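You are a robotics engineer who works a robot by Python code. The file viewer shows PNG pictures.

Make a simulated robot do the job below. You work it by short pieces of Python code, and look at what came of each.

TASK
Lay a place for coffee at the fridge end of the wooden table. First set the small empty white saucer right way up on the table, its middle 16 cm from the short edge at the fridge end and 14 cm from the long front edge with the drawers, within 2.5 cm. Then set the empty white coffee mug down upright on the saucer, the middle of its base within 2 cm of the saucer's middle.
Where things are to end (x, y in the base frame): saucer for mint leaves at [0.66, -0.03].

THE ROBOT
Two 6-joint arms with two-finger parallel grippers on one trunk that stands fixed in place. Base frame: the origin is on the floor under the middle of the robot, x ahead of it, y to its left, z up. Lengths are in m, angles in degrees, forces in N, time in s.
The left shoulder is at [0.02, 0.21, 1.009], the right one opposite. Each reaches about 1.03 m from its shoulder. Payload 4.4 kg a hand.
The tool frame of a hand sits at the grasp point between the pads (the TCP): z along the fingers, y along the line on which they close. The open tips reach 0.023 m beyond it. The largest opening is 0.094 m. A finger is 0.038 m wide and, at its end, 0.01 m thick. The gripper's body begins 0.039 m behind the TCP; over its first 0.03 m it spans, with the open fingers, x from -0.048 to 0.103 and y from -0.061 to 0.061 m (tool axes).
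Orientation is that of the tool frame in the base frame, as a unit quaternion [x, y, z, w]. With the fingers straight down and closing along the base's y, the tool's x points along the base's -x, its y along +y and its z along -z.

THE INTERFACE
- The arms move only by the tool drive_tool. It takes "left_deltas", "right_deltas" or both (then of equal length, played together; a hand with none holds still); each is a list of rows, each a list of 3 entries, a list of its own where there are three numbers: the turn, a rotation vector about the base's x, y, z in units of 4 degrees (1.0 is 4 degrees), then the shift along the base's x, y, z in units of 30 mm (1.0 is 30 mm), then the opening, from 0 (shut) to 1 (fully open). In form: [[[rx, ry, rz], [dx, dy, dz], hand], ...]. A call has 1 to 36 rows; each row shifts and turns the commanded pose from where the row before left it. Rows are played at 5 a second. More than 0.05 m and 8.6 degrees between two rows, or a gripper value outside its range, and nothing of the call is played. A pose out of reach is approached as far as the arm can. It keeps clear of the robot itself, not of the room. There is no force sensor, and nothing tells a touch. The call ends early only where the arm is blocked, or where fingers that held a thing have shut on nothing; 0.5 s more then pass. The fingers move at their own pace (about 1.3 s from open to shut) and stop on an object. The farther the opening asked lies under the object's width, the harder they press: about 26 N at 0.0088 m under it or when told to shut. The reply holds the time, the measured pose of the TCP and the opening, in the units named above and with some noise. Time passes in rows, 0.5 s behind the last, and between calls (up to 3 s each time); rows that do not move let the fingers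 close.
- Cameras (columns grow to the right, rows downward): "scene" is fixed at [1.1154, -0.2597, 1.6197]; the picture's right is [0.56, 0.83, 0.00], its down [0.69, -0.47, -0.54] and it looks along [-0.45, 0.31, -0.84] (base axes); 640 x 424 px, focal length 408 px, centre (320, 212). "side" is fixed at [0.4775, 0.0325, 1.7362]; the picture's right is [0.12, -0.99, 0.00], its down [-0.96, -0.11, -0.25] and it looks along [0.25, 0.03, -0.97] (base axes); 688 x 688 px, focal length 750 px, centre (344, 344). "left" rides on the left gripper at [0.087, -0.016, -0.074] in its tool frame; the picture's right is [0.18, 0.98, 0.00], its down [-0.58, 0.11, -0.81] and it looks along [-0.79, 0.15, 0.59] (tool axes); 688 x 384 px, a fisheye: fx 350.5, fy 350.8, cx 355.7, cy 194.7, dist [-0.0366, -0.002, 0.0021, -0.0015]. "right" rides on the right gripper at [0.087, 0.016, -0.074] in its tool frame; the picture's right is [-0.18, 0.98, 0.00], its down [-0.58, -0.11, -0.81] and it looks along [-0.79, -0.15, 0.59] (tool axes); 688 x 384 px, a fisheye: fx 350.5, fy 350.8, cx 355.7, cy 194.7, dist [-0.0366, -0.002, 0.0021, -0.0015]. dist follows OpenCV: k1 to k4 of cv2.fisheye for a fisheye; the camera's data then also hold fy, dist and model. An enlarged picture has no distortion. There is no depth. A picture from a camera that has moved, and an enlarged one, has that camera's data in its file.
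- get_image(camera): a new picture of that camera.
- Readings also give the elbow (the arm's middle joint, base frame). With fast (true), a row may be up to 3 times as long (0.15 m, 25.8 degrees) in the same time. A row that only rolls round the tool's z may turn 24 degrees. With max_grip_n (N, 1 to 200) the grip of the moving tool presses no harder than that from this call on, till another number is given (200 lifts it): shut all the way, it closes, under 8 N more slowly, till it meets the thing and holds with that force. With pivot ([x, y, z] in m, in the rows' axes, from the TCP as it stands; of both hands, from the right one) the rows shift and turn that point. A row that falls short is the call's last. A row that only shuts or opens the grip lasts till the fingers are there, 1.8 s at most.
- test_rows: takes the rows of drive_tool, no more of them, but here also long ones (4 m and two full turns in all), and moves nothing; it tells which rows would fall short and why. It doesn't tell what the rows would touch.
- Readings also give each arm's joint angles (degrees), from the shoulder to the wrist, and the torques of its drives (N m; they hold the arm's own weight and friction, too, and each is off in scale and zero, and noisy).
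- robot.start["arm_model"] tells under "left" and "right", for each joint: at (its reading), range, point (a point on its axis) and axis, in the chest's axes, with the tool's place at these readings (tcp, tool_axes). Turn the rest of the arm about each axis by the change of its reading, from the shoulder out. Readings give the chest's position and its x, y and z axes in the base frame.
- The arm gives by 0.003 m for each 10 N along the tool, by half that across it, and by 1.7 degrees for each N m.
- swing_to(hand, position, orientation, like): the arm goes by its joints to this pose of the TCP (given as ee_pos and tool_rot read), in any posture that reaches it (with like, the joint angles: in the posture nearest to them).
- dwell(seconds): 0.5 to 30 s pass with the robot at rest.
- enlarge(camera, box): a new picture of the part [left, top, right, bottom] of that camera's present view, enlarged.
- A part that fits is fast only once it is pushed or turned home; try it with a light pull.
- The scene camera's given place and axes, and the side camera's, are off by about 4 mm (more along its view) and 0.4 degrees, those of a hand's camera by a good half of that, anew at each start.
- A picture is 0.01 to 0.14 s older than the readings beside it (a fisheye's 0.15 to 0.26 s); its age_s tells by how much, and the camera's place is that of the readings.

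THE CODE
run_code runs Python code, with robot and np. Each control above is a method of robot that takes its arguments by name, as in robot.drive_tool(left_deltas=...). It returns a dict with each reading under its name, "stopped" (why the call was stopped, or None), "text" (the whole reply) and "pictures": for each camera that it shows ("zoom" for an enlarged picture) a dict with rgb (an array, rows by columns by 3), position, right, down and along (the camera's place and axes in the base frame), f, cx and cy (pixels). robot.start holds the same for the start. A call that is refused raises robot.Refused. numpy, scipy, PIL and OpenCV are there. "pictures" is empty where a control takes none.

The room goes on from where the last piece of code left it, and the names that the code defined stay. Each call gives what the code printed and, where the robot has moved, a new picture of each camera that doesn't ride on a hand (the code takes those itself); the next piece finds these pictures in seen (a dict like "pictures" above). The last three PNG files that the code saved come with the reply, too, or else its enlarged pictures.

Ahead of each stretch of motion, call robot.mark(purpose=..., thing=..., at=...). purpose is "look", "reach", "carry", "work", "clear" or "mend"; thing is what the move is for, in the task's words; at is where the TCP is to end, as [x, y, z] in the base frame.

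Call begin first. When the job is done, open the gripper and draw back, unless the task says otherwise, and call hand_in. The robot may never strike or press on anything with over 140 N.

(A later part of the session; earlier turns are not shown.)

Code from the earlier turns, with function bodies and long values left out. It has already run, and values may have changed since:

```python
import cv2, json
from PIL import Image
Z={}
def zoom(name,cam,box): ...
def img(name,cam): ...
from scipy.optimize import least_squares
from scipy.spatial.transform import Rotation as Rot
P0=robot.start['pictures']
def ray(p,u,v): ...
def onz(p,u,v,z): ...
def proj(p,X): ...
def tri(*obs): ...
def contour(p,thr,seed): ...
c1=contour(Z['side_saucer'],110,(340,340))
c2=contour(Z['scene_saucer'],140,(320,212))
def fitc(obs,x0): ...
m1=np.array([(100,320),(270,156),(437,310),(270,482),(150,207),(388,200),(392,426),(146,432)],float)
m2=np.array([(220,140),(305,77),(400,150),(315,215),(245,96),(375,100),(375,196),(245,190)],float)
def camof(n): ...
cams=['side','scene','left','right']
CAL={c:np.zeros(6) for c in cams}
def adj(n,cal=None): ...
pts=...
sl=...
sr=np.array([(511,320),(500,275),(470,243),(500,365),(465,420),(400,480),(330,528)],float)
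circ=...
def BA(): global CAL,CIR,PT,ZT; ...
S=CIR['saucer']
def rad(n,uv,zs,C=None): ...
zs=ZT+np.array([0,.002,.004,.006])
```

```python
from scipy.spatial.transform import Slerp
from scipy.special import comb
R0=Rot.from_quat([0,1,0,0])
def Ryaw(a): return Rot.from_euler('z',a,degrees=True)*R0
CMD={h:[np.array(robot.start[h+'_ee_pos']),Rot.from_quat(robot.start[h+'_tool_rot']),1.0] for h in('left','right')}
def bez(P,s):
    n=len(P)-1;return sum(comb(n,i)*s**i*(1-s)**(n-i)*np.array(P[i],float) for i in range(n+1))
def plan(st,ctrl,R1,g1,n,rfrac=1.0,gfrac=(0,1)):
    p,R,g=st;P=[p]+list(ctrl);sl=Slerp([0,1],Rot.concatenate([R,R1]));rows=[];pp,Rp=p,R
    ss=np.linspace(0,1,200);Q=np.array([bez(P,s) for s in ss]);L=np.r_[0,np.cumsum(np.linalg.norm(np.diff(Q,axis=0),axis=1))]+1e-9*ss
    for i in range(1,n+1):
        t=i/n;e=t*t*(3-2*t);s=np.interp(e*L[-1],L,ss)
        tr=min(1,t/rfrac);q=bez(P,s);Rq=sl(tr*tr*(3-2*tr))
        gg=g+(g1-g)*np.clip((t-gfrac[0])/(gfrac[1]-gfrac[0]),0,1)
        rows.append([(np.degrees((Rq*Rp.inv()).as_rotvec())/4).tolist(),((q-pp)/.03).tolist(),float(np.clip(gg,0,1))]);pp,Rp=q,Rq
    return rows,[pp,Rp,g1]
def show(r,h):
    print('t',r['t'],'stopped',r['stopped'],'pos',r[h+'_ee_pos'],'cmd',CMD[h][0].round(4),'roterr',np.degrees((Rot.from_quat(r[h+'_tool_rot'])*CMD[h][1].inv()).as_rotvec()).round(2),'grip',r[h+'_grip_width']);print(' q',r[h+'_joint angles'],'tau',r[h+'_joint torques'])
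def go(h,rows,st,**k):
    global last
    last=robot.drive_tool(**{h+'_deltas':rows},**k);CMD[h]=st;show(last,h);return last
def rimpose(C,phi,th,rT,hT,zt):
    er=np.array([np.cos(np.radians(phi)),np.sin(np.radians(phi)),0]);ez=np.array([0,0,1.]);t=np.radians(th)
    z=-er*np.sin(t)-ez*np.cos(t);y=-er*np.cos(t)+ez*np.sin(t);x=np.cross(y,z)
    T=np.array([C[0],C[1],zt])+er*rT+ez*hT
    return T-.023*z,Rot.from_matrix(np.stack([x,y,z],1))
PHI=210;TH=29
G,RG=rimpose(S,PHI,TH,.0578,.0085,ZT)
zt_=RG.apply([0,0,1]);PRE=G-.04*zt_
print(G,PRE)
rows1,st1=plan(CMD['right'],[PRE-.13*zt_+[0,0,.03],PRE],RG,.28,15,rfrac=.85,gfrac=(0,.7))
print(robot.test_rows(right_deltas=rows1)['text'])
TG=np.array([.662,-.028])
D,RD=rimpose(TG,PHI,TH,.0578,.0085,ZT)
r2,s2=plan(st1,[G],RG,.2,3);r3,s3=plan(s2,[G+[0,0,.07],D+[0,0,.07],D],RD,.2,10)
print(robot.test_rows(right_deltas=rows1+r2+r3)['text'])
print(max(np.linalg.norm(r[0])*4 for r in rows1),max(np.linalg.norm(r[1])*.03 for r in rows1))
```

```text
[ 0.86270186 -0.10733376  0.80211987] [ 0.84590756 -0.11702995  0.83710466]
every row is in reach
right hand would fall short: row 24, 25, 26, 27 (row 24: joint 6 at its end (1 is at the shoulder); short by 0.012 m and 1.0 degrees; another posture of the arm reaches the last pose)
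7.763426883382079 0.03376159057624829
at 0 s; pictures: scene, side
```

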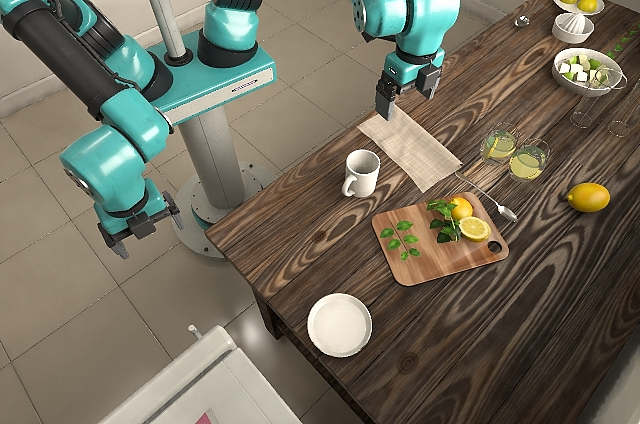

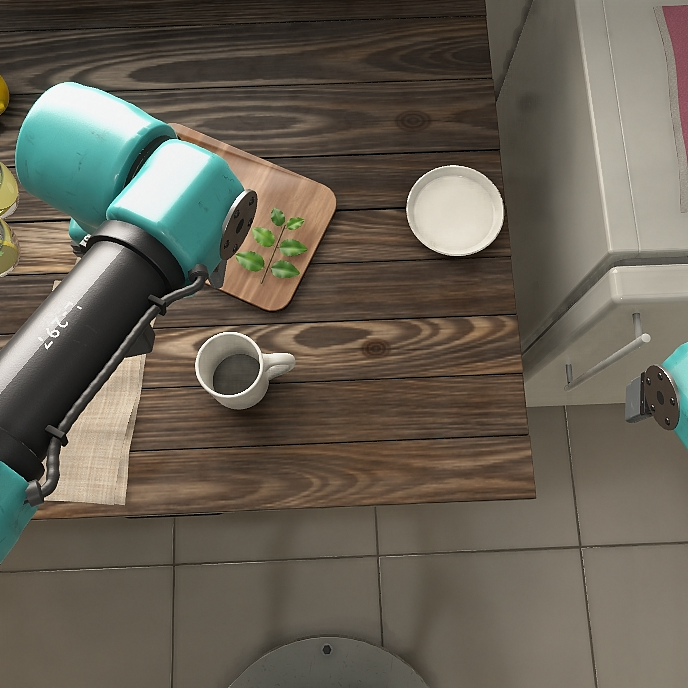

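```python
AM=robot.start['arm_model'];CH=np.array([0,0,1.008])
def fk(h,q):
    m=AM[h];R=np.eye(3);t=np.zeros(3);pts_=[]
    for i in range(7):
        a=np.array(m['axis'][i]);p=np.array(m['point'][i]);pts_.append(R@p+t+CH)
        if np.linalg.norm(a)<.5: continue
        Ri=Rot.from_rotvec(a/np.linalg.norm(a)*np.radians(q[i]-m['at'][i])).as_matrix()
        t=R@(p-Ri@p)+t;R=R@Ri
    return R@np.array(m['tcp'])+t+CH,Rot.from_matrix(R@np.array(m['tool_axes']).T),pts_
def ik(h,p,R,q0):
    def f(x):
        q=np.insert(x,2,0);a,b,_=fk(h,q);return np.r_[(a-p)*5,(b*R.inv()).as_rotvec()]
    s=least_squares(f,np.delete(np.array(q0,float),2),method='lm');return np.insert(s.x,2,0),np.linalg.norm(s.fun)
def trace(h,st,rows,q0):
    p,R=st[0].copy(),st[1];q=np.array(q0);out=[]
    for r in rows:
        p=p+np.array(r[1])*.03;R=Rot.from_rotvec(np.radians(np.array(r[0])*4))*R
        q,e=ik(h,p,R,q);out.append(np.r_[q,e*100])
    return np.array(out)
np.set_printoptions(suppress=True,linewidth=150)
for ph1,ph2 in [(210,210),(225,225),(235,235),(235,260),(245,245),(245,270),(180,180)]:
    G,RG=rimpose(S,ph1,TH,.0578,.0085,ZT);zt_=RG.apply([0,0,1]);PRE=G-.04*zt_
    rows1,st1=plan(CMD['right'],[PRE-.13*zt_+[0,0,.03],PRE],RG,.28,15,rfrac=.85,gfrac=(0,.7))
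    D,RD=rimpose(TG,ph2,TH,.0578,.0085,ZT)
    r2,s2=plan(st1,[G],RG,.2,3);r3,s3=plan(s2,[G+[0,0,.07],D+[0,0,.07],D],RD,.2,12)
    T=trace('right',CMD['right'],rows1+r2+r3,robot.start['right_joint angles'])
    print(ph1,ph2);print(T[[5,9,14,17,21,23,25,29]].round(0))
```

```text
210 210
[[  -7.   41.    0.   86.  -15.   45.   42.    0.]
 [  -9.   53.    0.   77.  -16.   30.   70.    0.]
 [  -8.   63.    0.   70.  -19.   24.   80.    0.]
 [  -8.   68.    0.   64.  -18.   25.   78.    0.]
 [ -10.   58.    0.   83.  -30.   17.   92.    0.]
 [  -7.   51.    0.  105.  -88.    7.  149.    0.]
 [  -3.   47.    0.  114. -139.    8.  197.    0.]
 [  -2.   50.    0.  120. -162.   16.  219.    0.]]
225 225
[[ -5.  43.   0.  81. -12.  50.  31.   0.]
 [ -6.  56.   0.  66.  -3.  41.  45.   0.]
 [ -6.  66.   0.  58.  -1.  36.  48.   0.]
 [ -6.  72.   0.  52.  -1.  37.  48.   0.]
 [ -8.  60.   0.  72.  -3.  28.  52.   0.]
 [-10.  53.   0.  90.  -7.  17.  58.   0.]
 [-11.  48.   0. 110. -36.   4.  88.   1.]
 [-12.  50.   0. 111.  13.  -2.  40.   4.]]
235 235
[[ -4.  45.   0.  77. -10.  54.  25.   0.]
 [ -4.  60.   0.  57.   1.  50.  32.   0.]
 [ -4.  70.   0.  47.   4.  47.  34.   0.]
 [ -4.  75.   0.  41.   4.  47.  34.   0.]
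 [ -7.  63.   0.  64.   4.  37.  36.   0.]
 [ -8.  54.   0.  83.   4.  26.  37.   0.]
 [-10.  49.   0.  98.   5.  16.  38.   0.]
 [-11.  50.   0. 108.  12.   6.  31.   0.]]
235 260
[[ -4.  45.   0.  77. -10.  54.  25.   0.]
 [ -4.  60.   0.  57.   1.  50.  32.   0.]
 [ -4.  70.   0.  47.   4.  47.  34.   0.]
 [ -4.  75.   0.  41.   4.  47.  34.   0.]
 [ -6.  65.   0.  59.   6.  43.  28.   0.]
 [ -7.  57.   0.  75.   9.  37.  21.   0.]
 [ -8.  52.   0.  88.  13.  32.  12.   0.]
 [ -7.  53.   0.  95.  18.  27.   1.   0.]]
245 245
[[ -4.  46.   0.  73.  -9.  58.  19.   0.]
 [ -3.  64.   0.  46.   4.  60.  22.   0.]
 [ -3.  76.   0.  32.   7.  60.  23.   0.]
 [ -3.  82.   0.  23.   7.  62.  24.   0.]
 [ -5.  65.   0.  56.   7.  46.  24.   0.]
 [ -7.  56.   0.  77.   9.  35.  23.   0.]
 [ -9.  51.   0.  92.  11.  24.  22.   0.]
 [ -9.  51.   0. 102.  19.  15.  14.   0.]]
245 270
[[-4. 46.  0. 73. -9. 58. 19.  0.]
 [-3. 64.  0. 46.  4. 60. 22.  0.]
 [-3. 76.  0. 32.  7. 60. 23.  0.]
 [-3. 82.  0. 23.  7. 62. 24.  0.]
 [-5. 68.  0. 49.  8. 53. 17.  0.]
 [-6. 60.  0. 68. 11. 46. 11.  0.]
 [-7. 55.  0. 82. 13. 40.  3.  0.]
 [-7. 55.  0. 90. 16. 35. -6.  0.]]
180 180
[[ -10.   39.    0.   94.  -25.   39.   67.    0.]
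 [ -13.   52.    0.   90.  -56.   26.  137.    0.]
 [ -11.   63.    0.   81.  -70.   25.  159.    0.]
 [ -10.   68.    0.   75.  -68.   24.  156.    0.]
 [ -12.   59.    0.   91.  -82.   23.  172.    0.]
 [ -12.   53.    0.  106. -101.   24.  194.    0.]
 [ -13.   50.    0.  117. -117.   27.  212.    0.]
 [ -12.   52.    0.  125. -133.   32.  229.    0.]]
at 0 s; pictures: none, as the robot has not moved
```

```python
PHI=228
G,RG=rimpose(S,PHI,TH,.0578,.0085,ZT);zt_=RG.apply([0,0,1]);PRE=G-.033*zt_
rows1,st1=plan(CMD['right'],[PRE-.12*zt_+[0,0,.03],PRE],RG,.19,14,rfrac=.85,gfrac=(0,.7))
print(robot.test_rows(right_deltas=rows1)['text'])
robot.mark(purpose='reach',thing='small white saucer',at=G.round(4).tolist())
go('right',rows1,st1)
img('right1','right')
zoom('side_s1','side',[390,150,530,290])
zoom('scene_s1','scene',[270,270,390,370])
```

```text
every row is in reach
t 3.3 stopped None pos [0.8661, -0.1351, 0.8312] cmd [ 0.8656 -0.136   0.831 ] roterr [ 0.2   0.07 -0.21] grip 0.0179
 q [-5.2, 68.2, 0.0, 53.3, 1.1, 39.3, 43.4] tau [-12.33, -40.72, -1.33, -10.56, 0.1, -0.23, 0.21]
side_s1 (688, 688, 3) {'position': array([0.4775, 0.0325, 1.7362]), 'right': array([ 0.1162, -0.9932,  0.    ]), 'down': array([-0.9622, -0.1126, -0.2481]), 'along': array([ 0.2464,  0.0288, -0.9687]), 'f': 3685.7, 'cx': -226.1, 'cy': 953.4, 'age_s': 0.094}
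scene_s1 (424, 640, 3) {'position': array([ 1.1154, -0.2597,  1.6197]), 'right': array([0.5619, 0.8272, 0.    ]), 'down': array([ 0.694 , -0.4715, -0.5442]), 'along': array([-0.4501,  0.3058, -0.839 ]), 'f': 1729.8, 'cx': 277.6, 'cy': -245.9, 'age_s': 0.099}
at 3 s; pictures: scene, side, right1.png, side_s1.png, scene_s1.png
```

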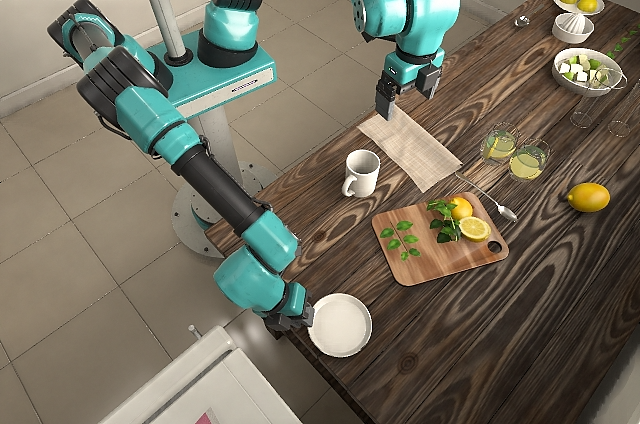

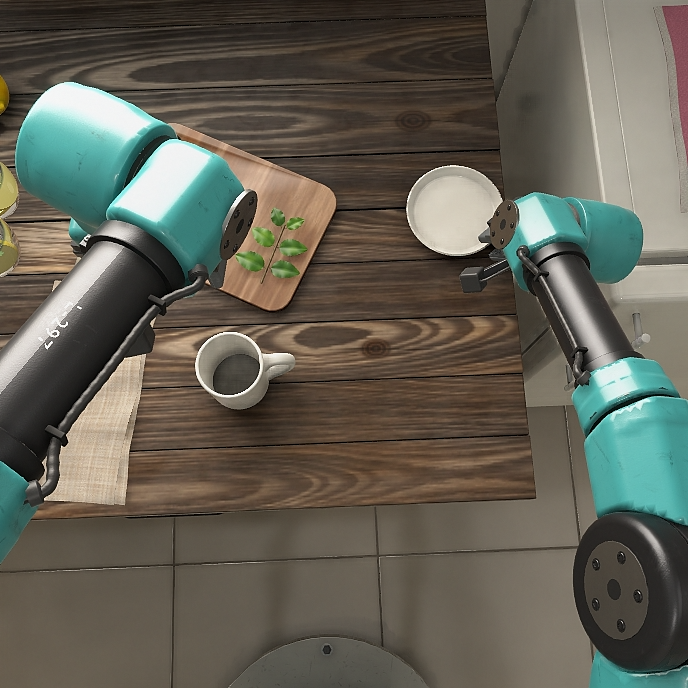

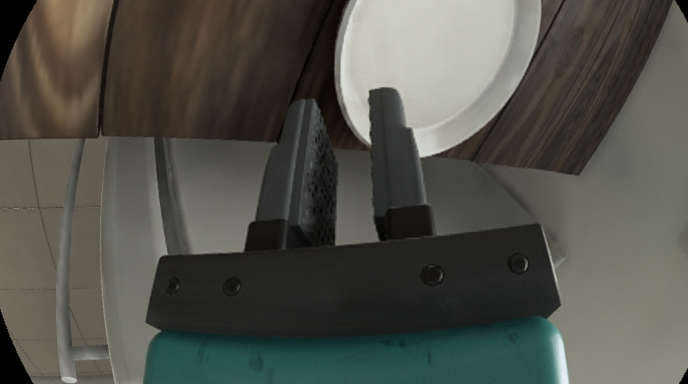

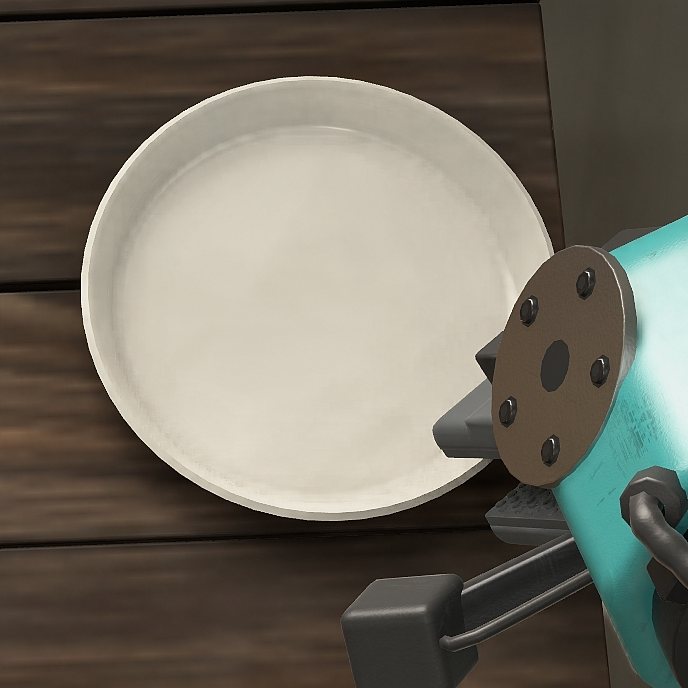

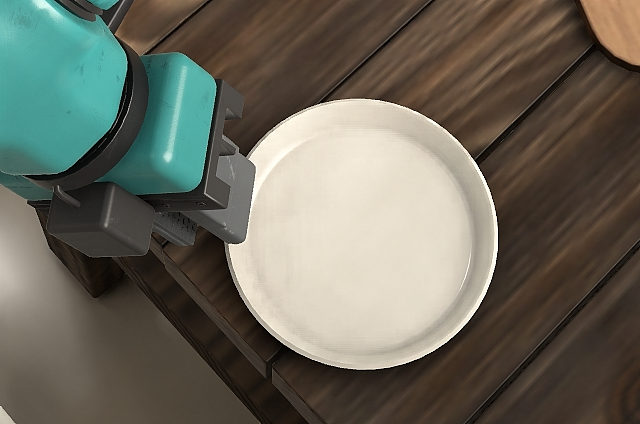

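```python
zoom('r1_s','right',[260,0,560,190])
zoom('r1_e','right',[80,60,300,180])
def circle(C,r,z,n=90):
    a=np.linspace(0,2*np.pi,n);return np.stack([C[0]+r*np.cos(a),C[1]+r*np.sin(a),np.full(n,z)],1)
def fingers(h,r=None,pose=None):
    r=r or last
    p,R,w=pose or (np.array(r[h+'_ee_pos']),Rot.from_quat(r[h+'_tool_rot']),r[h+'_grip_width']);L=[]
    for s in(-1,1):
        c=[(x,s*y) for x,y in[(-.019,w/2),(.019,w/2),(.019,w/2+.01),(-.019,w/2+.01),(-.019,w/2)]]
        L.append(p+R.apply([(x,y,.023) for x,y in c]))
        for x,y in c[:4]: L.append(p+R.apply([(x,y,.023),(x,y,0)]))
    return L
def overlay(n,lines,dots=(),sc=1):
    p=adj(n);im=np.ascontiguousarray(np.asarray(p['rgb']).astype(np.uint8))
    im=cv2.resize(im,None,fx=sc,fy=sc)
    for L in lines: cv2.polylines(im,[(proj(p,L)*sc*16).astype(np.int32)],False,(255,0,0),1,cv2.LINE_AA,4)
    for L in dots:
        for u,v in proj(p,L)*sc: cv2.circle(im,(int(round(u)),int(round(v))),1,(0,90,255),-1)
    Image.fromarray(im).save(n+'_o.png')
dots=[circle(S,S[3],S[2]),circle(S,.055,ZT+.006)]+[PT[k][None] for k in['g3','g4','g5','g6']]
overlay('r1_s',fingers('right'),dots,1.5);overlay('side_s1',fingers('right'),dots);overlay('scene_s1',fingers('right'),dots,1.5)
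```

```text
r1_s (688, 688, 3) {'position': array([ 0.787 , -0.0936,  0.9025]), 'right': array([0.7145, 0.511 , 0.4779]), 'down': array([ 0.1055, -0.7539,  0.6484]), 'along': array([ 0.6916, -0.4128, -0.5926]), 'f': 622.2, 'cx': 199.2, 'cy': 580.7, 'age_s': 0.192}
r1_e (688, 688, 3) {'position': array([ 0.787 , -0.0936,  0.9025]), 'right': array([0.7145, 0.511 , 0.4779]), 'down': array([ 0.1055, -0.7539,  0.6484]), 'along': array([ 0.6916, -0.4128, -0.5926]), 'f': 702.8, 'cx': 800.6, 'cy': 554.3, 'age_s': 0.192}
at 3 s; pictures: r1_s_o.png, side_s1_o.png, scene_s1_o.png
```

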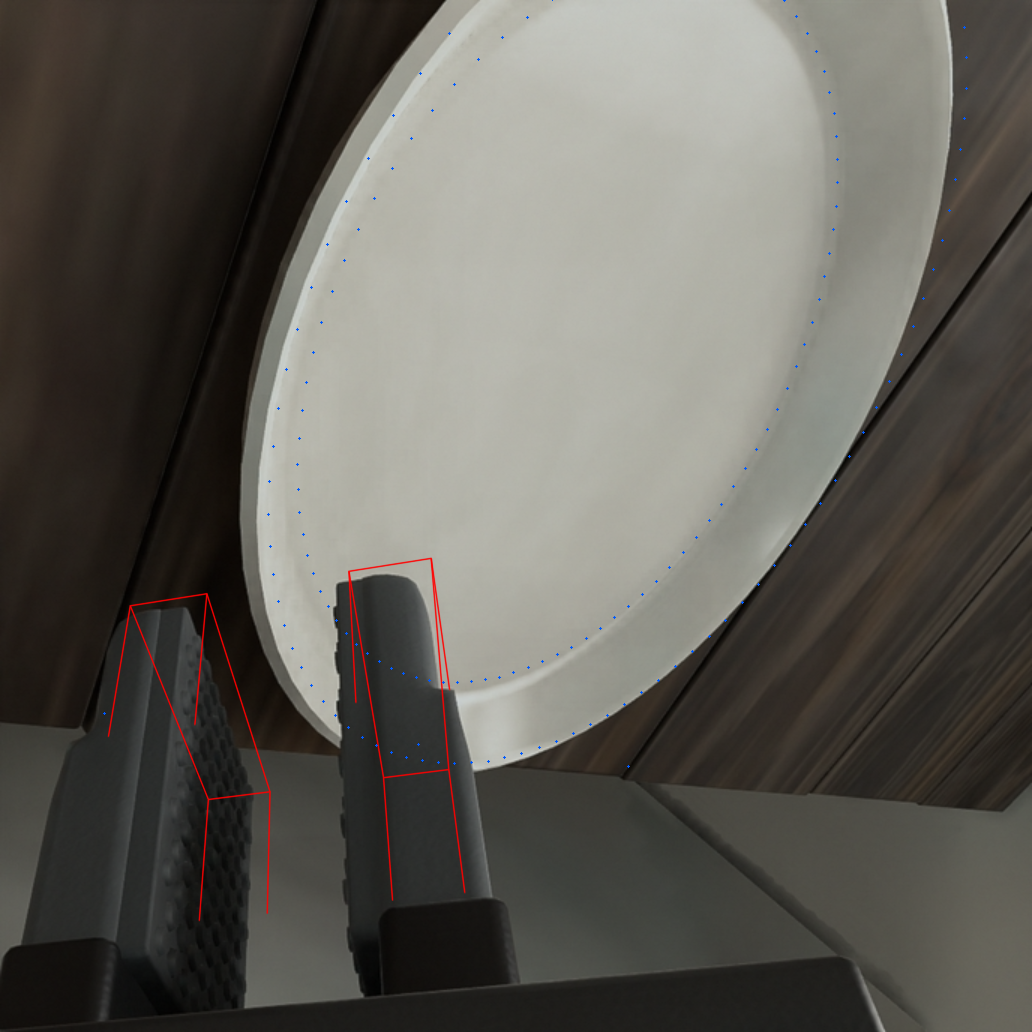

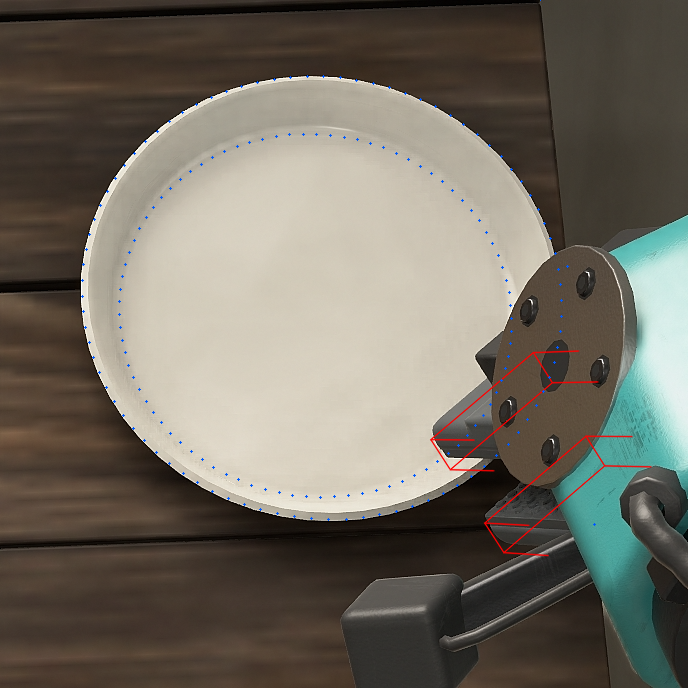

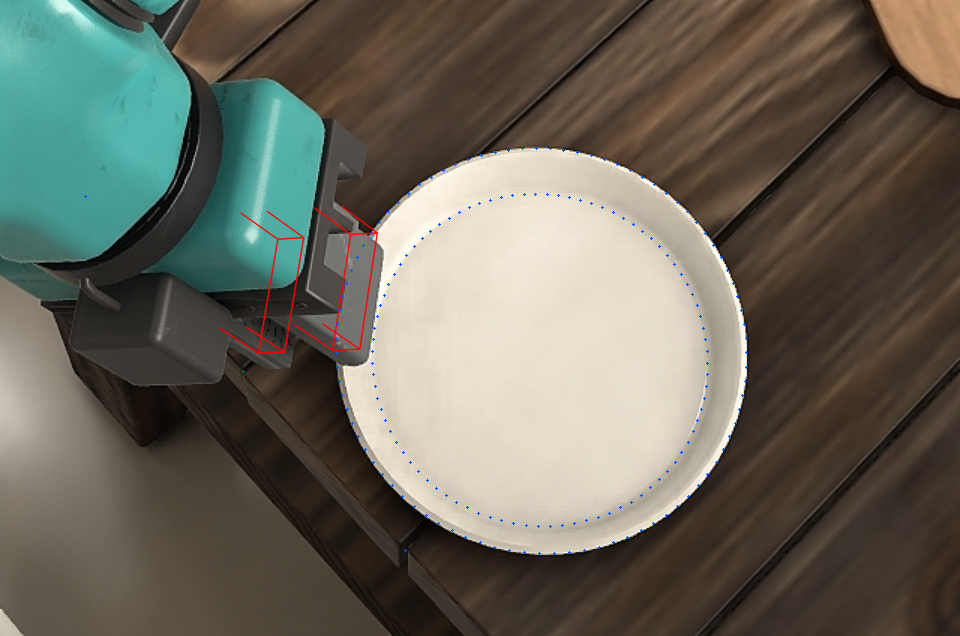

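View /workdir/runs/start0/r1_e.png

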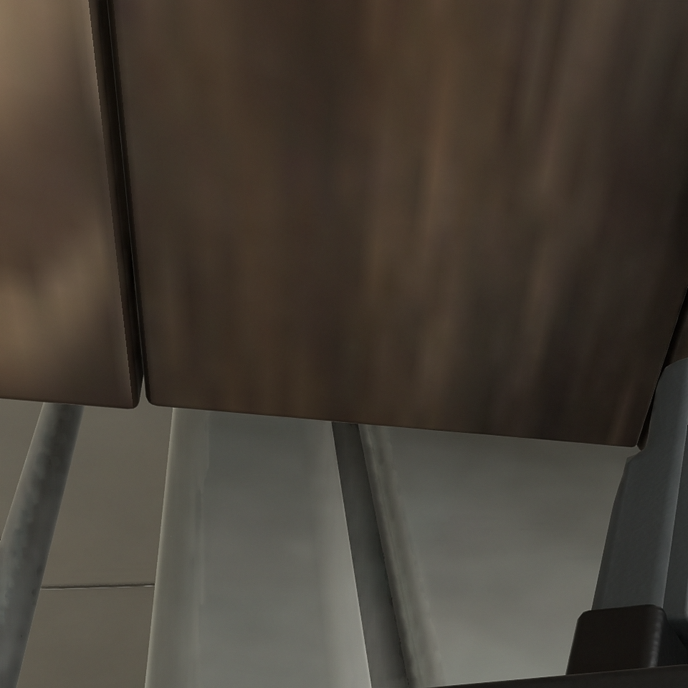

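```python
zoom('r1_scr','right',[150,225,550,325])
zoom('l0_scr','left',[160,225,580,325])
zoom('scene_f1','scene',[265,295,335,345])
```

```text
r1_scr (688, 688, 3) {'position': array([ 0.787 , -0.0936,  0.9025]), 'right': array([0.7145, 0.511 , 0.4779]), 'down': array([ 0.1055, -0.7539,  0.6484]), 'along': array([ 0.6916, -0.4128, -0.5926]), 'f': 493.9, 'cx': 356.9, 'cy': 209.5, 'age_s': 0.192}
l0_scr (688, 688, 3) {'position': array([0.6174, 0.207 , 1.1661]), 'right': array([-0.184 ,  0.9829, -0.0013]), 'down': array([0.5816, 0.11  , 0.8059]), 'along': array([ 0.7923,  0.1475, -0.5919]), 'f': 461.2, 'cx': 311.8, 'cy': 214.8, 'age_s': 0.214}
scene_f1 (424, 640, 3) {'position': array([ 1.1154, -0.2597,  1.6197]), 'right': array([0.5619, 0.8272, 0.    ]), 'down': array([ 0.694 , -0.4715, -0.5442]), 'along': array([-0.4501,  0.3058, -0.839 ]), 'f': 3459.6, 'cx': 489.6, 'cy': -703.8, 'age_s': 0.099}
at 3 s; pictures: r1_scr.png, l0_scr.png, scene_f1.png
```

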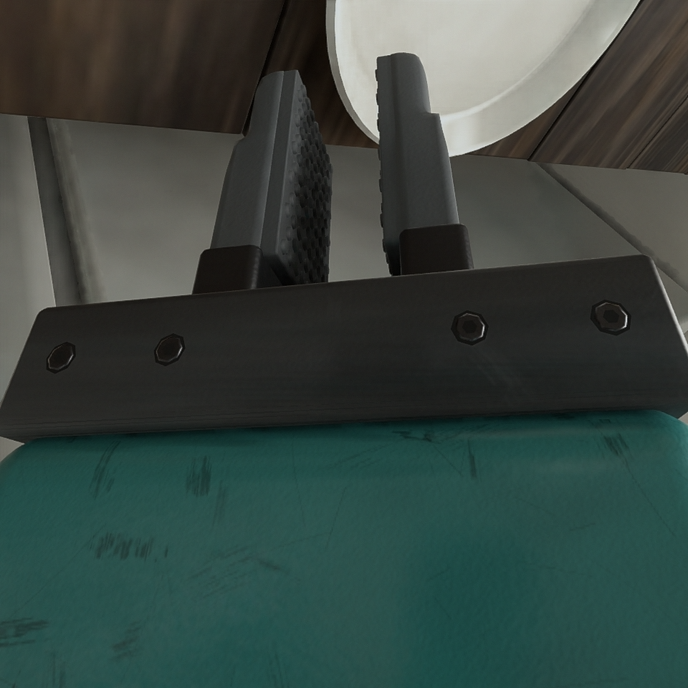

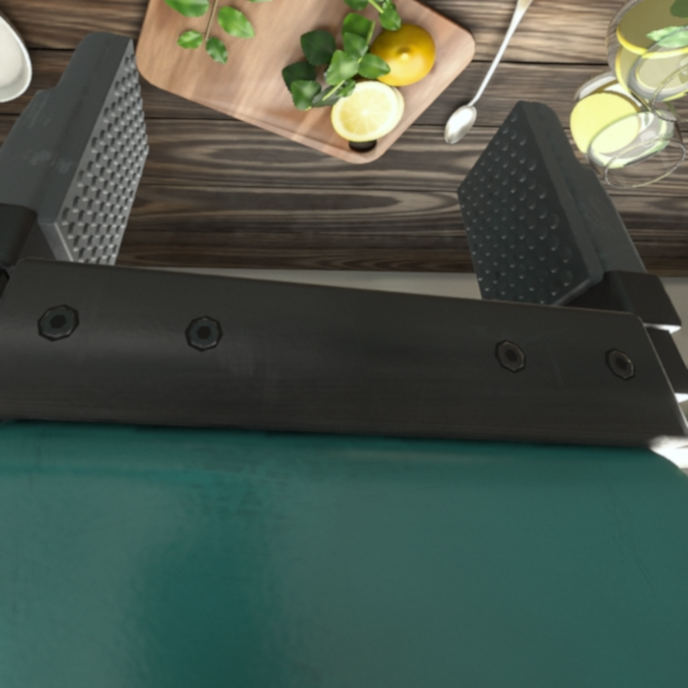

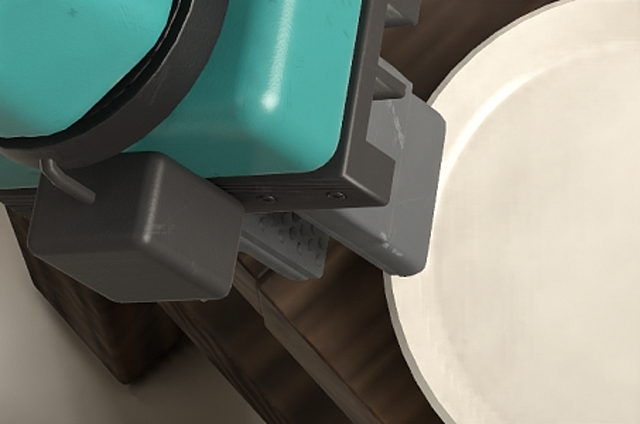

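```python
def poseof(r,h): return np.array(r[h+'_ee_pos']),Rot.from_quat(r[h+'_tool_rot']),r[h+'_grip_width']
HP={'R0':poseof(robot.start,'right'),'L0':poseof(robot.start,'left'),'R1':poseof(last,'right')}
# tool features: (pose,kind,sx,sy,img,u,v)
TF=[('R1','s2',1,-1,'r1_scr',61,357),('R1','s1',1,-1,'r1_scr',169,350),('R1','s1',1,1,'r1_scr',470,327),('R1','s2',1,1,'r1_scr',611,318),
('L0','s2',1,-1,'l0_scr',58,322),('L0','s1',1,-1,'l0_scr',204,333),('L0','s1',1,1,'l0_scr',511,356),('L0','s2',1,1,'l0_scr',621,364),
('R0','s2',-1,-1,'scene_rf',243,232),('R0','s1',-1,-1,'scene_rf',319,193),('R0','s1',-1,1,'scene_rf',498,102),('R0','s2',-1,1,'scene_rf',570,66),
('L0','s2',-1,-1,'scene_lh',291,236),('L0','s1',-1,-1,'scene_lh',327,218),
('R1','s1',-1,1,'scene_f1',267,199),('R1','s2',-1,1,'scene_f1',337,195),
('R1','tip',1,-1,'r1_scr',298,70),('R1','tip',1,1,'r1_scr',377,57),
('R0','tip',1,-1,'right0',220,118),('R0','tip',1,1,'right0',478,79),
('L0','tip',1,-1,'l0_scr',132,39),('L0','tip',1,1,'l0_scr',519,100),('L0','tip',-1,-1,'l0_scr',149,150),('L0','tip',-1,1,'l0_scr',458,190),
('R1','tip',1,-1,'side_s1',485,515),('R1','tip',1,1,'side_s1',447,458),('R1','tip',-1,-1,'scene_f1',321,278),('R0','tip',-1,-1,'scene_rf',316,369),('L0','tip',-1,1,'scene_lh',411,281)]
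pts['g3'][1].append(('r1_e',141,406));pts['g4'][1].append(('r1_e',640,447));pts['g6'][1].append(('r1_scr',531,160))
sr1=np.array([(952,80),(940,200),(907,330),(862,435),(790,545),(700,645),(600,722),(500,766)])/1.5
circ['saucer'][1].append(('r1_s',sr1))
def BA():
    global CAL,ZT,CIR,PT,TP
    names=list(pts);cn=list(circ);hp=list(HP)
    X0=[tri(*[(Z[n],u,v) for n,u,v in pts[k][1]])[0] for k in names]
    x0=np.concatenate([np.zeros(24),[.77],np.ravel(X0),np.ravel([circ[k][0] for k in cn]),[.02,.022,.04,-.05,.018,.023],np.zeros(3*len(hp))])
    j=25+3*len(names);j2=j+4*len(cn)
    def res(x):
        cal={c:x[6*i:6*i+6] for i,c in enumerate(cams)};r=[];cache={}
        def A(n):
            if n not in cache: cache[n]=adj(n,cal)
            return cache[n]
        for c in cams:
            s=1 if c in('side','scene') else .55
            r+=list(cal[c]/(s*np.array([.003,.003,.005,.005,.005,.005])))
        for i,k in enumerate(names):
            X=x[25+3*i:28+3*i]
            if pts[k][0]: r.append((X[2]-x[24])/.0008)
            for n,u,v in pts[k][1]:
                o,d=ray(A(n),u,v);e=(X-o)-d*((X-o)@d);r+=list(e/.0006)
        for i,k in enumerate(cn):
            c=x[j+4*i:j+4*i+4]
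            for n,uv in circ[k][1]:
                for u,v in uv:
                    X=onz(A(n),u,v,c[2]);r.append((np.hypot(X[0]-c[0],X[1]-c[1])-c[3])/.001)
        xs,y1,y2,zs_,xt,zt=x[j2:j2+6];r+=[(xt-.018)/.001,(zt-.023)/.0005]
        dp=x[j2+6:].reshape(-1,3);r+=list(dp.ravel()/.0003)
        for ps,kind,sx,sy,n,u,v in TF:
            p,R,w=HP[ps]
            L=[sx*xt,sy*w/2,zt] if kind=='tip' else [sx*xs,sy*(y1 if kind=='s1' else y2),zs_]
            X=p+dp[hp.index(ps)]+R.apply(L);o,d=ray(A(n),u,v);e=(X-o)-d*((X-o)@d);r+=list(e/(.0006 if kind=='tip' else .0004))
        return np.array(r)
    s=least_squares(res,x0,loss='soft_l1',f_scale=2,x_scale=.001)
    x=s.x;CAL={c:x[6*i:6*i+6] for i,c in enumerate(cams)};ZT=x[24]
    sd=np.sqrt(np.diag(np.linalg.inv(s.jac.T@s.jac)))
    CIR={k:x[j+4*i:j+4*i+4] for i,k in enumerate(cn)};PT={k:x[25+3*i:28+3*i] for i,k in enumerate(names)};TP=x[j2:j2+6]
    print('rms',np.std(s.fun),np.abs(s.fun).max(),'ZT',ZT,sd[24],TP.round(4))
    for c in cams: print(c,(CAL[c][:3]*1000).round(1),np.degrees(CAL[c][3:]).round(2))
    for i,k in enumerate(cn): print(k,CIR[k].round(4),sd[j+4*i:j+4*i+4].round(4))
    print({k:v.round(4) for k,v in PT.items() if pts[k][0]})
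BA();S=CIR['saucer']
zs=ZT+np.array([.002,.004,.006,.008])
rad('r1_s',np.array([(828,150),(810,310),(740,490),(650,600),(560,665),(480,692),(290,420)])/1.5,zs)
rad('side_saucer',[(345,176),(225,207),(143,340),(537,370),(505,475),(200,490)],zs)
print('outer band lower edge / top edge')
rad('r1_s',np.array([(240,510),(258,350),(330,185),(256,510),(277,350),(347,190)])/1.5,ZT+np.array([.017,.019,.021]))
print('outer');rad('r1_s',np.array([(257,330),(285,250),(330,172)])/1.5,ZT+np.array([0,.003,.006,.01]))
rad('r_sauc2',[(250,182),(150,195),(330,187),(100,211)],ZT+np.array([0,.003,.006,.01]))
dots=[circle(S,S[3],S[2]),circle(S,.055,ZT+.005)]+[PT[k][None] for k in['g3','g4','g5','g6']]
overlay('r1_s',fingers('right'),dots,1.5)
```

```text
rms 0.48984122486429976 2.6189161079490333 ZT 0.7789693476974919 0.0009039433077701278 [ 0.0262  0.0215  0.0392 -0.0478  0.0186  0.0223]
side [2.2 1.7 6.2] [-0.02  0.24  0.11]
scene [ 2.5 -2.5  4.4] [0.16 0.08 0.3 ]
left [-2.  -1.9  3.2] [ 0.06 -0.41 -0.14]
right [ 2.1 -1.1 -3.3] [0.   0.09 0.08]
saucer [ 0.9177 -0.074   0.7964  0.0657] [0.0005 0.0004 0.0007 0.0002]
mug [0.6554 0.1816 0.8752 0.0398] [0.0006 0.0007 0.0012 0.0003]
{'corner': array([ 0.5502, -0.2052,  0.7788]), 'g1': array([ 0.6281, -0.1927,  0.7789]), 'g2': array([ 0.7068, -0.1804,  0.7789]), 'g3': array([ 0.786 , -0.1677,  0.7795]), 'g4': array([ 0.8664, -0.1553,  0.7793]), 'g5': array([ 0.9425, -0.1438,  0.7784]), 'g6': array([ 1.0238, -0.1306,  0.7795]), 'knot': array([0.7191, 0.0125, 0.7785])}
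r1_s 0.002 [0.0574 0.0589 0.0634 0.0628 0.0605 0.0579 0.0509]
r1_s 0.004 [0.0554 0.0562 0.0602 0.0598 0.0581 0.0561 0.052 ]
r1_s 0.006 [0.0536 0.0535 0.0571 0.0568 0.0556 0.0544 0.0532]
r1_s 0.008 [0.0518 0.0509 0.0539 0.0538 0.0533 0.0528 0.0545]
side_saucer 0.002 [0.0582 0.057  0.0546 0.0554 0.0554 0.0538]
side_saucer 0.004 [0.0572 0.0563 0.0547 0.055  0.0555 0.0546]
side_saucer 0.006 [0.0562 0.0556 0.0548 0.0546 0.0557 0.0553]
side_saucer 0.008 [0.0551 0.0549 0.0549 0.0542 0.0559 0.056 ]
outer band lower edge / top edge
r1_s 0.017 [0.0661 0.0667 0.0655 0.0637 0.0642 0.0633]
r1_s 0.019 [0.0671 0.0679 0.0667 0.0648 0.0654 0.0645]
r1_s 0.021 [0.0681 0.0691 0.0679 0.0658 0.0666 0.0658]
outer
r1_s 0.0 [0.0575 0.0571 0.0561]
r1_s 0.003 [0.0593 0.0589 0.0578]
r1_s 0.006 [0.0611 0.0607 0.0596]
r1_s 0.01 [0.0634 0.0631 0.062 ]
r_sauc2 0.0 [0.0551 0.0545 0.0563 0.0536]
r_sauc2 0.003 [0.0578 0.0579 0.0581 0.0573]
r_sauc2 0.006 [0.0607 0.0614 0.0602 0.0609]
r_sauc2 0.01 [0.0647 0.0661 0.0632 0.0658]
at 3 s; pictures: r1_s_o.png
```

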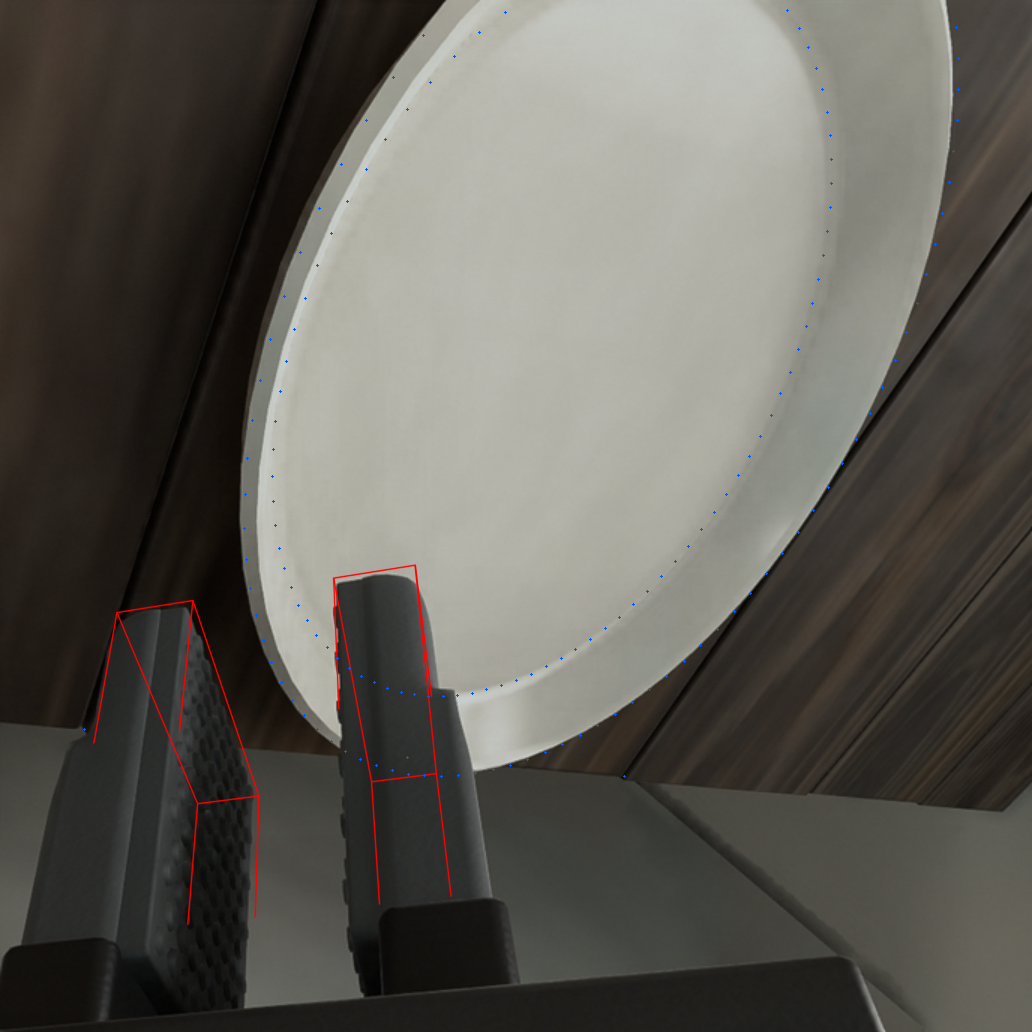

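```python
TH=30
G,RG=rimpose(S,PHI,TH,.058,.008,ZT)
rows,st=plan(CMD['right'],[G],RG,.145,4,gfrac=(0,.6))
rows.append([[0,0,0],[0,0,0],0.0]);st[2]=0.0
robot.mark(purpose='reach',thing='small white saucer',at=G.round(4).tolist())
go('right',rows,st)
zoom('r2_s','right',[280,0,620,260])
zoom('side_s2','side',[390,150,530,290])
zoom('scene_s2','scene',[270,270,390,370])
overlay('r2_s',fingers('right'),dots);overlay('side_s2',fingers('right'),dots);overlay('scene_s2',fingers('right'),dots)
```

```text
t 4.8 stopped None pos [0.8709, -0.1262, 0.8085] cmd [ 0.8711 -0.1256  0.8069] roterr [-0.22 -0.04 -0.13] grip 0.0072
 q [-5.2, 70.8, 0.0, 51.6, 1.8, 37.8, 42.6] tau [-12.02, -39.3, -1.44, -10.36, 0.0, -0.13, 0.31]
r2_s (688, 688, 3) {'position': array([ 0.7926, -0.0842,  0.8787]), 'right': array([0.7065, 0.508 , 0.4927]), 'down': array([ 0.0969, -0.7591,  0.6437]), 'along': array([ 0.701 , -0.4071, -0.5856]), 'f': 481.8, 'cx': 120.4, 'cy': 493.8, 'age_s': 0.204}
side_s2 (688, 688, 3) {'position': array([0.4775, 0.0325, 1.7362]), 'right': array([ 0.1162, -0.9932,  0.    ]), 'down': array([-0.9622, -0.1126, -0.2481]), 'along': array([ 0.2464,  0.0288, -0.9687]), 'f': 3685.7, 'cx': -226.1, 'cy': 953.4, 'age_s': 0.073}
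scene_s2 (424, 640, 3) {'position': array([ 1.1154, -0.2597,  1.6197]), 'right': array([0.5619, 0.8272, 0.    ]), 'down': array([ 0.694 , -0.4715, -0.5442]), 'along': array([-0.4501,  0.3058, -0.839 ]), 'f': 1729.8, 'cx': 277.6, 'cy': -245.9, 'age_s': 0.078}
at 5 s; pictures: scene, side, r2_s_o.png, side_s2_o.png, scene_s2_o.png
```

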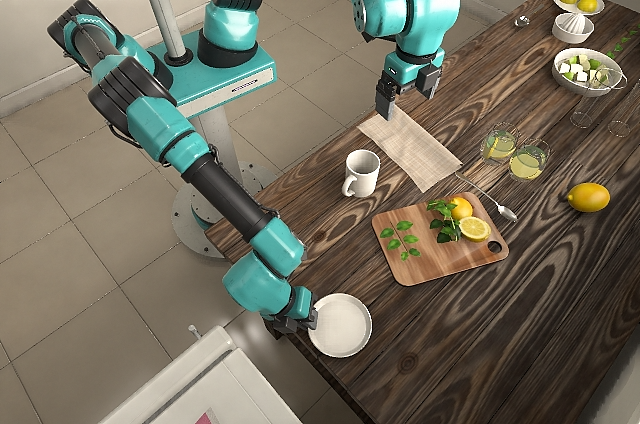

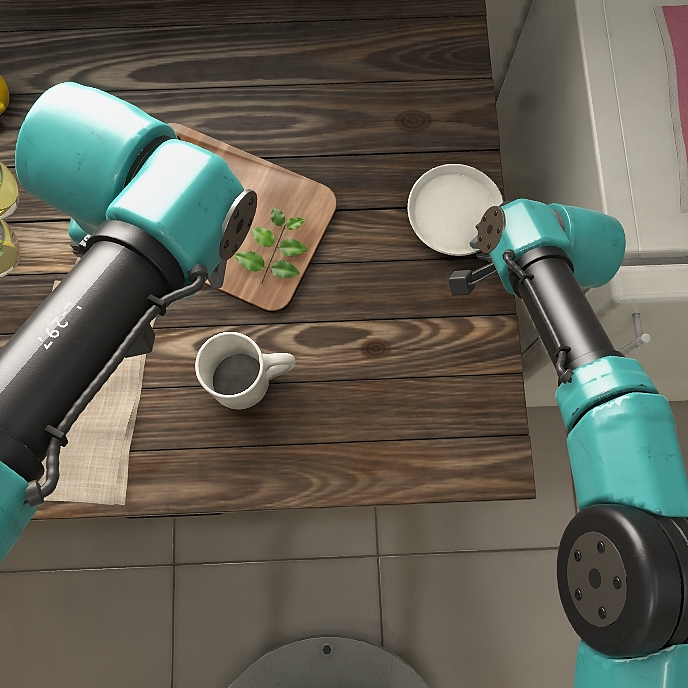

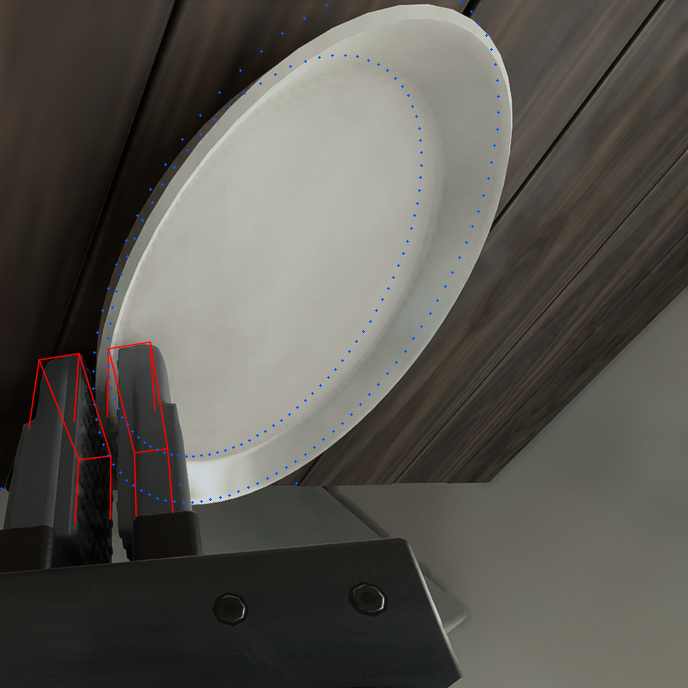

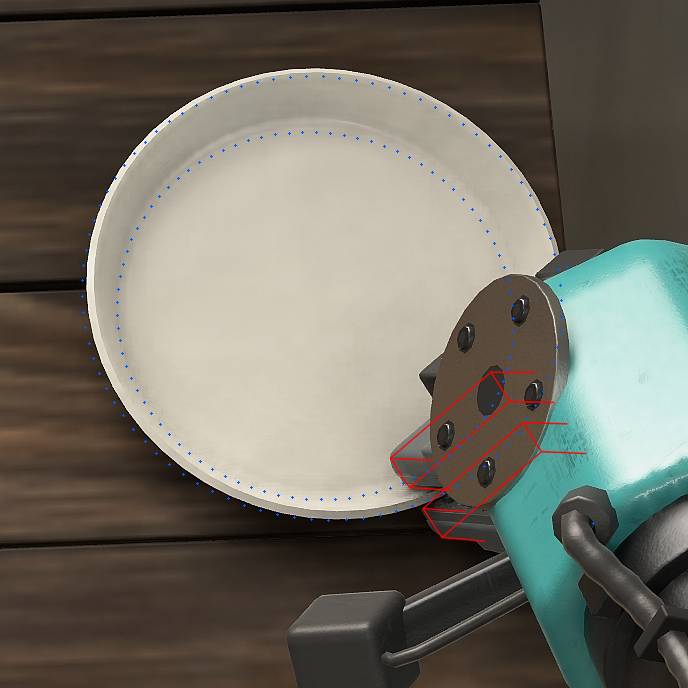

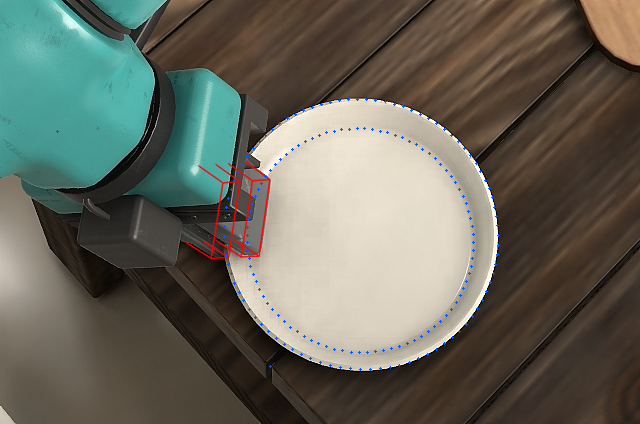

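```python
r=robot.get_image(camera='right');print({k:r[k] for k in r if k.startswith('right') or k=='t'})
zoom('r2_s','right',[280,0,620,260])
zoom('side_s2','side',[390,150,530,290])
zoom('scene_s2','scene',[270,270,390,370])
zoom('l_s2','left',[80,35,200,135])
C=PT['corner'];F=onz(adj('side'),40,519,ZT);a=(F-C);a[2]=0;a/=np.linalg.norm(a);b=PT['g6']-C;b[2]=0;b/=np.linalg.norm(b)
EA,EB,EC=a,b,C.copy();print(a,b,C+.16*a+.14*b)
overlay('r2_s',fingers('right'),dots);overlay('side_s2',fingers('right'),dots);overlay('l_s2',fingers('right'),dots)
```

```text
{}
r2_s (688, 688, 3) {'position': array([ 0.7926, -0.0842,  0.8787]), 'right': array([0.7065, 0.508 , 0.4927]), 'down': array([ 0.0969, -0.7591,  0.6437]), 'along': array([ 0.701 , -0.4071, -0.5856]), 'f': 481.8, 'cx': 120.4, 'cy': 493.8, 'age_s': 0.204}
side_s2 (688, 688, 3) {'position': array([0.4775, 0.0325, 1.7362]), 'right': array([ 0.1162, -0.9932,  0.    ]), 'down': array([-0.9622, -0.1126, -0.2481]), 'along': array([ 0.2464,  0.0288, -0.9687]), 'f': 3685.7, 'cx': -226.1, 'cy': 953.4, 'age_s': 0.073}
scene_s2 (424, 640, 3) {'position': array([ 1.1154, -0.2597,  1.6197]), 'right': array([0.5619, 0.8272, 0.    ]), 'down': array([ 0.694 , -0.4715, -0.5442]), 'along': array([-0.4501,  0.3058, -0.839 ]), 'f': 1729.8, 'cx': 277.6, 'cy': -245.9, 'age_s': 0.078}
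l_s2 (688, 688, 3) {'position': array([0.6173, 0.2071, 1.1662]), 'right': array([-0.1841,  0.9829, -0.0014]), 'down': array([0.5816, 0.11  , 0.8059]), 'along': array([ 0.7924,  0.1475, -0.5919]), 'f': 983.3, 'cx': 1165.4, 'cy': 772.9, 'age_s': 0.227}
[-0.15426595  0.98802936  0.        ] [0.98779437 0.15576355 0.        ] [ 0.66385861 -0.02533902  0.77879654]
at 5 s; pictures: r2_s_o.png, side_s2_o.png, l_s2_o.png
```

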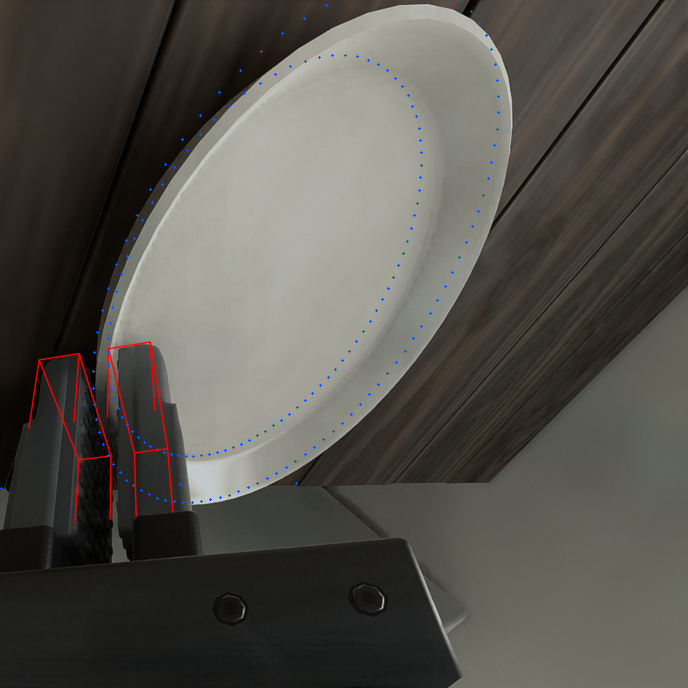

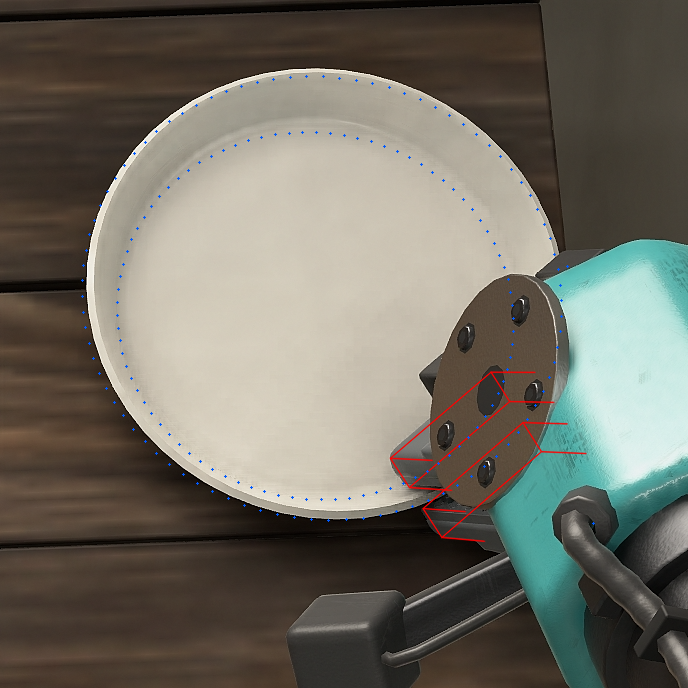

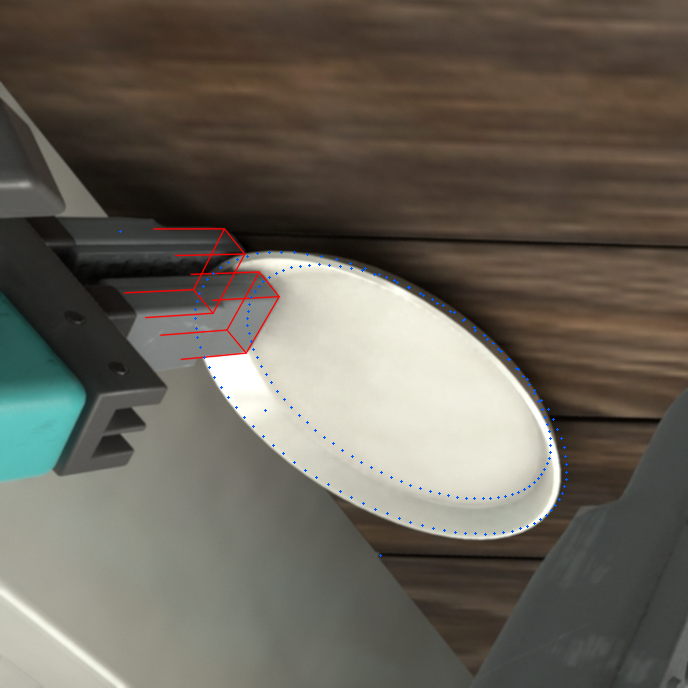

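```python
TG=np.array([.663,-.027]);PH2=255
D,RD=rimpose(TG,PH2,TH,.058,.008,ZT);H=D+[0,0,.028]
rows,st=plan(CMD['right'],[G+[0,0,.07],G*.7+D*.3+[0,0,.05],D+[0,0,.06],H],RD,0.0,13)
print(robot.test_rows(right_deltas=rows)['text'])
robot.mark(purpose='carry',thing='small white saucer',at=D.round(4).tolist())
go('right',rows,st)
dots=[circle(TG,S[3],S[2]+.028),circle(TG,.055,ZT+.005+.028)]
zoom('r3_s','right',[280,0,620,260])
zoom('side_s3','side',[330,320,470,460])
zoom('scene_s3','scene',[230,180,350,280])
overlay('r3_s',fingers('right'),dots);overlay('side_s3',fingers('right'),dots);overlay('scene_s3',fingers('right'),dots)
```

```text
every row is in reach
t 6.8 stopped stopped in row 8 (right hand): the held thing left the tool; the commanded pose is now the measured one pos [0.7303, -0.1069, 0.8584] cmd [ 0.645  -0.0941  0.8349] roterr [-0.02 -0.23 -9.56] grip 0.0
 q [-7.8, 53.1, 0.0, 84.1, 11.6, 30.1, 20.8] tau [-10.77, -36.58, -1.56, -9.22, 0.3, -0.02, 0.24]
r3_s (688, 688, 3) {'position': array([ 0.6421, -0.0897,  0.9306]), 'right': array([0.519 , 0.6967, 0.4951]), 'down': array([ 0.3185, -0.6952,  0.6444]), 'along': array([ 0.7932, -0.1768, -0.5827]), 'f': 481.8, 'cx': 120.4, 'cy': 493.8, 'age_s': 0.187}
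side_s3 (688, 688, 3) {'position': array([0.4775, 0.0325, 1.7362]), 'right': array([ 0.1162, -0.9932,  0.    ]), 'down': array([-0.9622, -0.1126, -0.2481]), 'along': array([ 0.2464,  0.0288, -0.9687]), 'f': 3685.7, 'cx': 68.8, 'cy': 117.9, 'age_s': 0.056}
scene_s3 (424, 640, 3) {'position': array([ 1.1154, -0.2597,  1.6197]), 'right': array([0.5619, 0.8272, 0.    ]), 'down': array([ 0.694 , -0.4715, -0.5442]), 'along': array([-0.4501,  0.3058, -0.839 ]), 'f': 1729.8, 'cx': 447.2, 'cy': 135.7, 'age_s': 0.061}
at 7 s; pictures: scene, side, r3_s_o.png, side_s3_o.png, scene_s3_o.png
```

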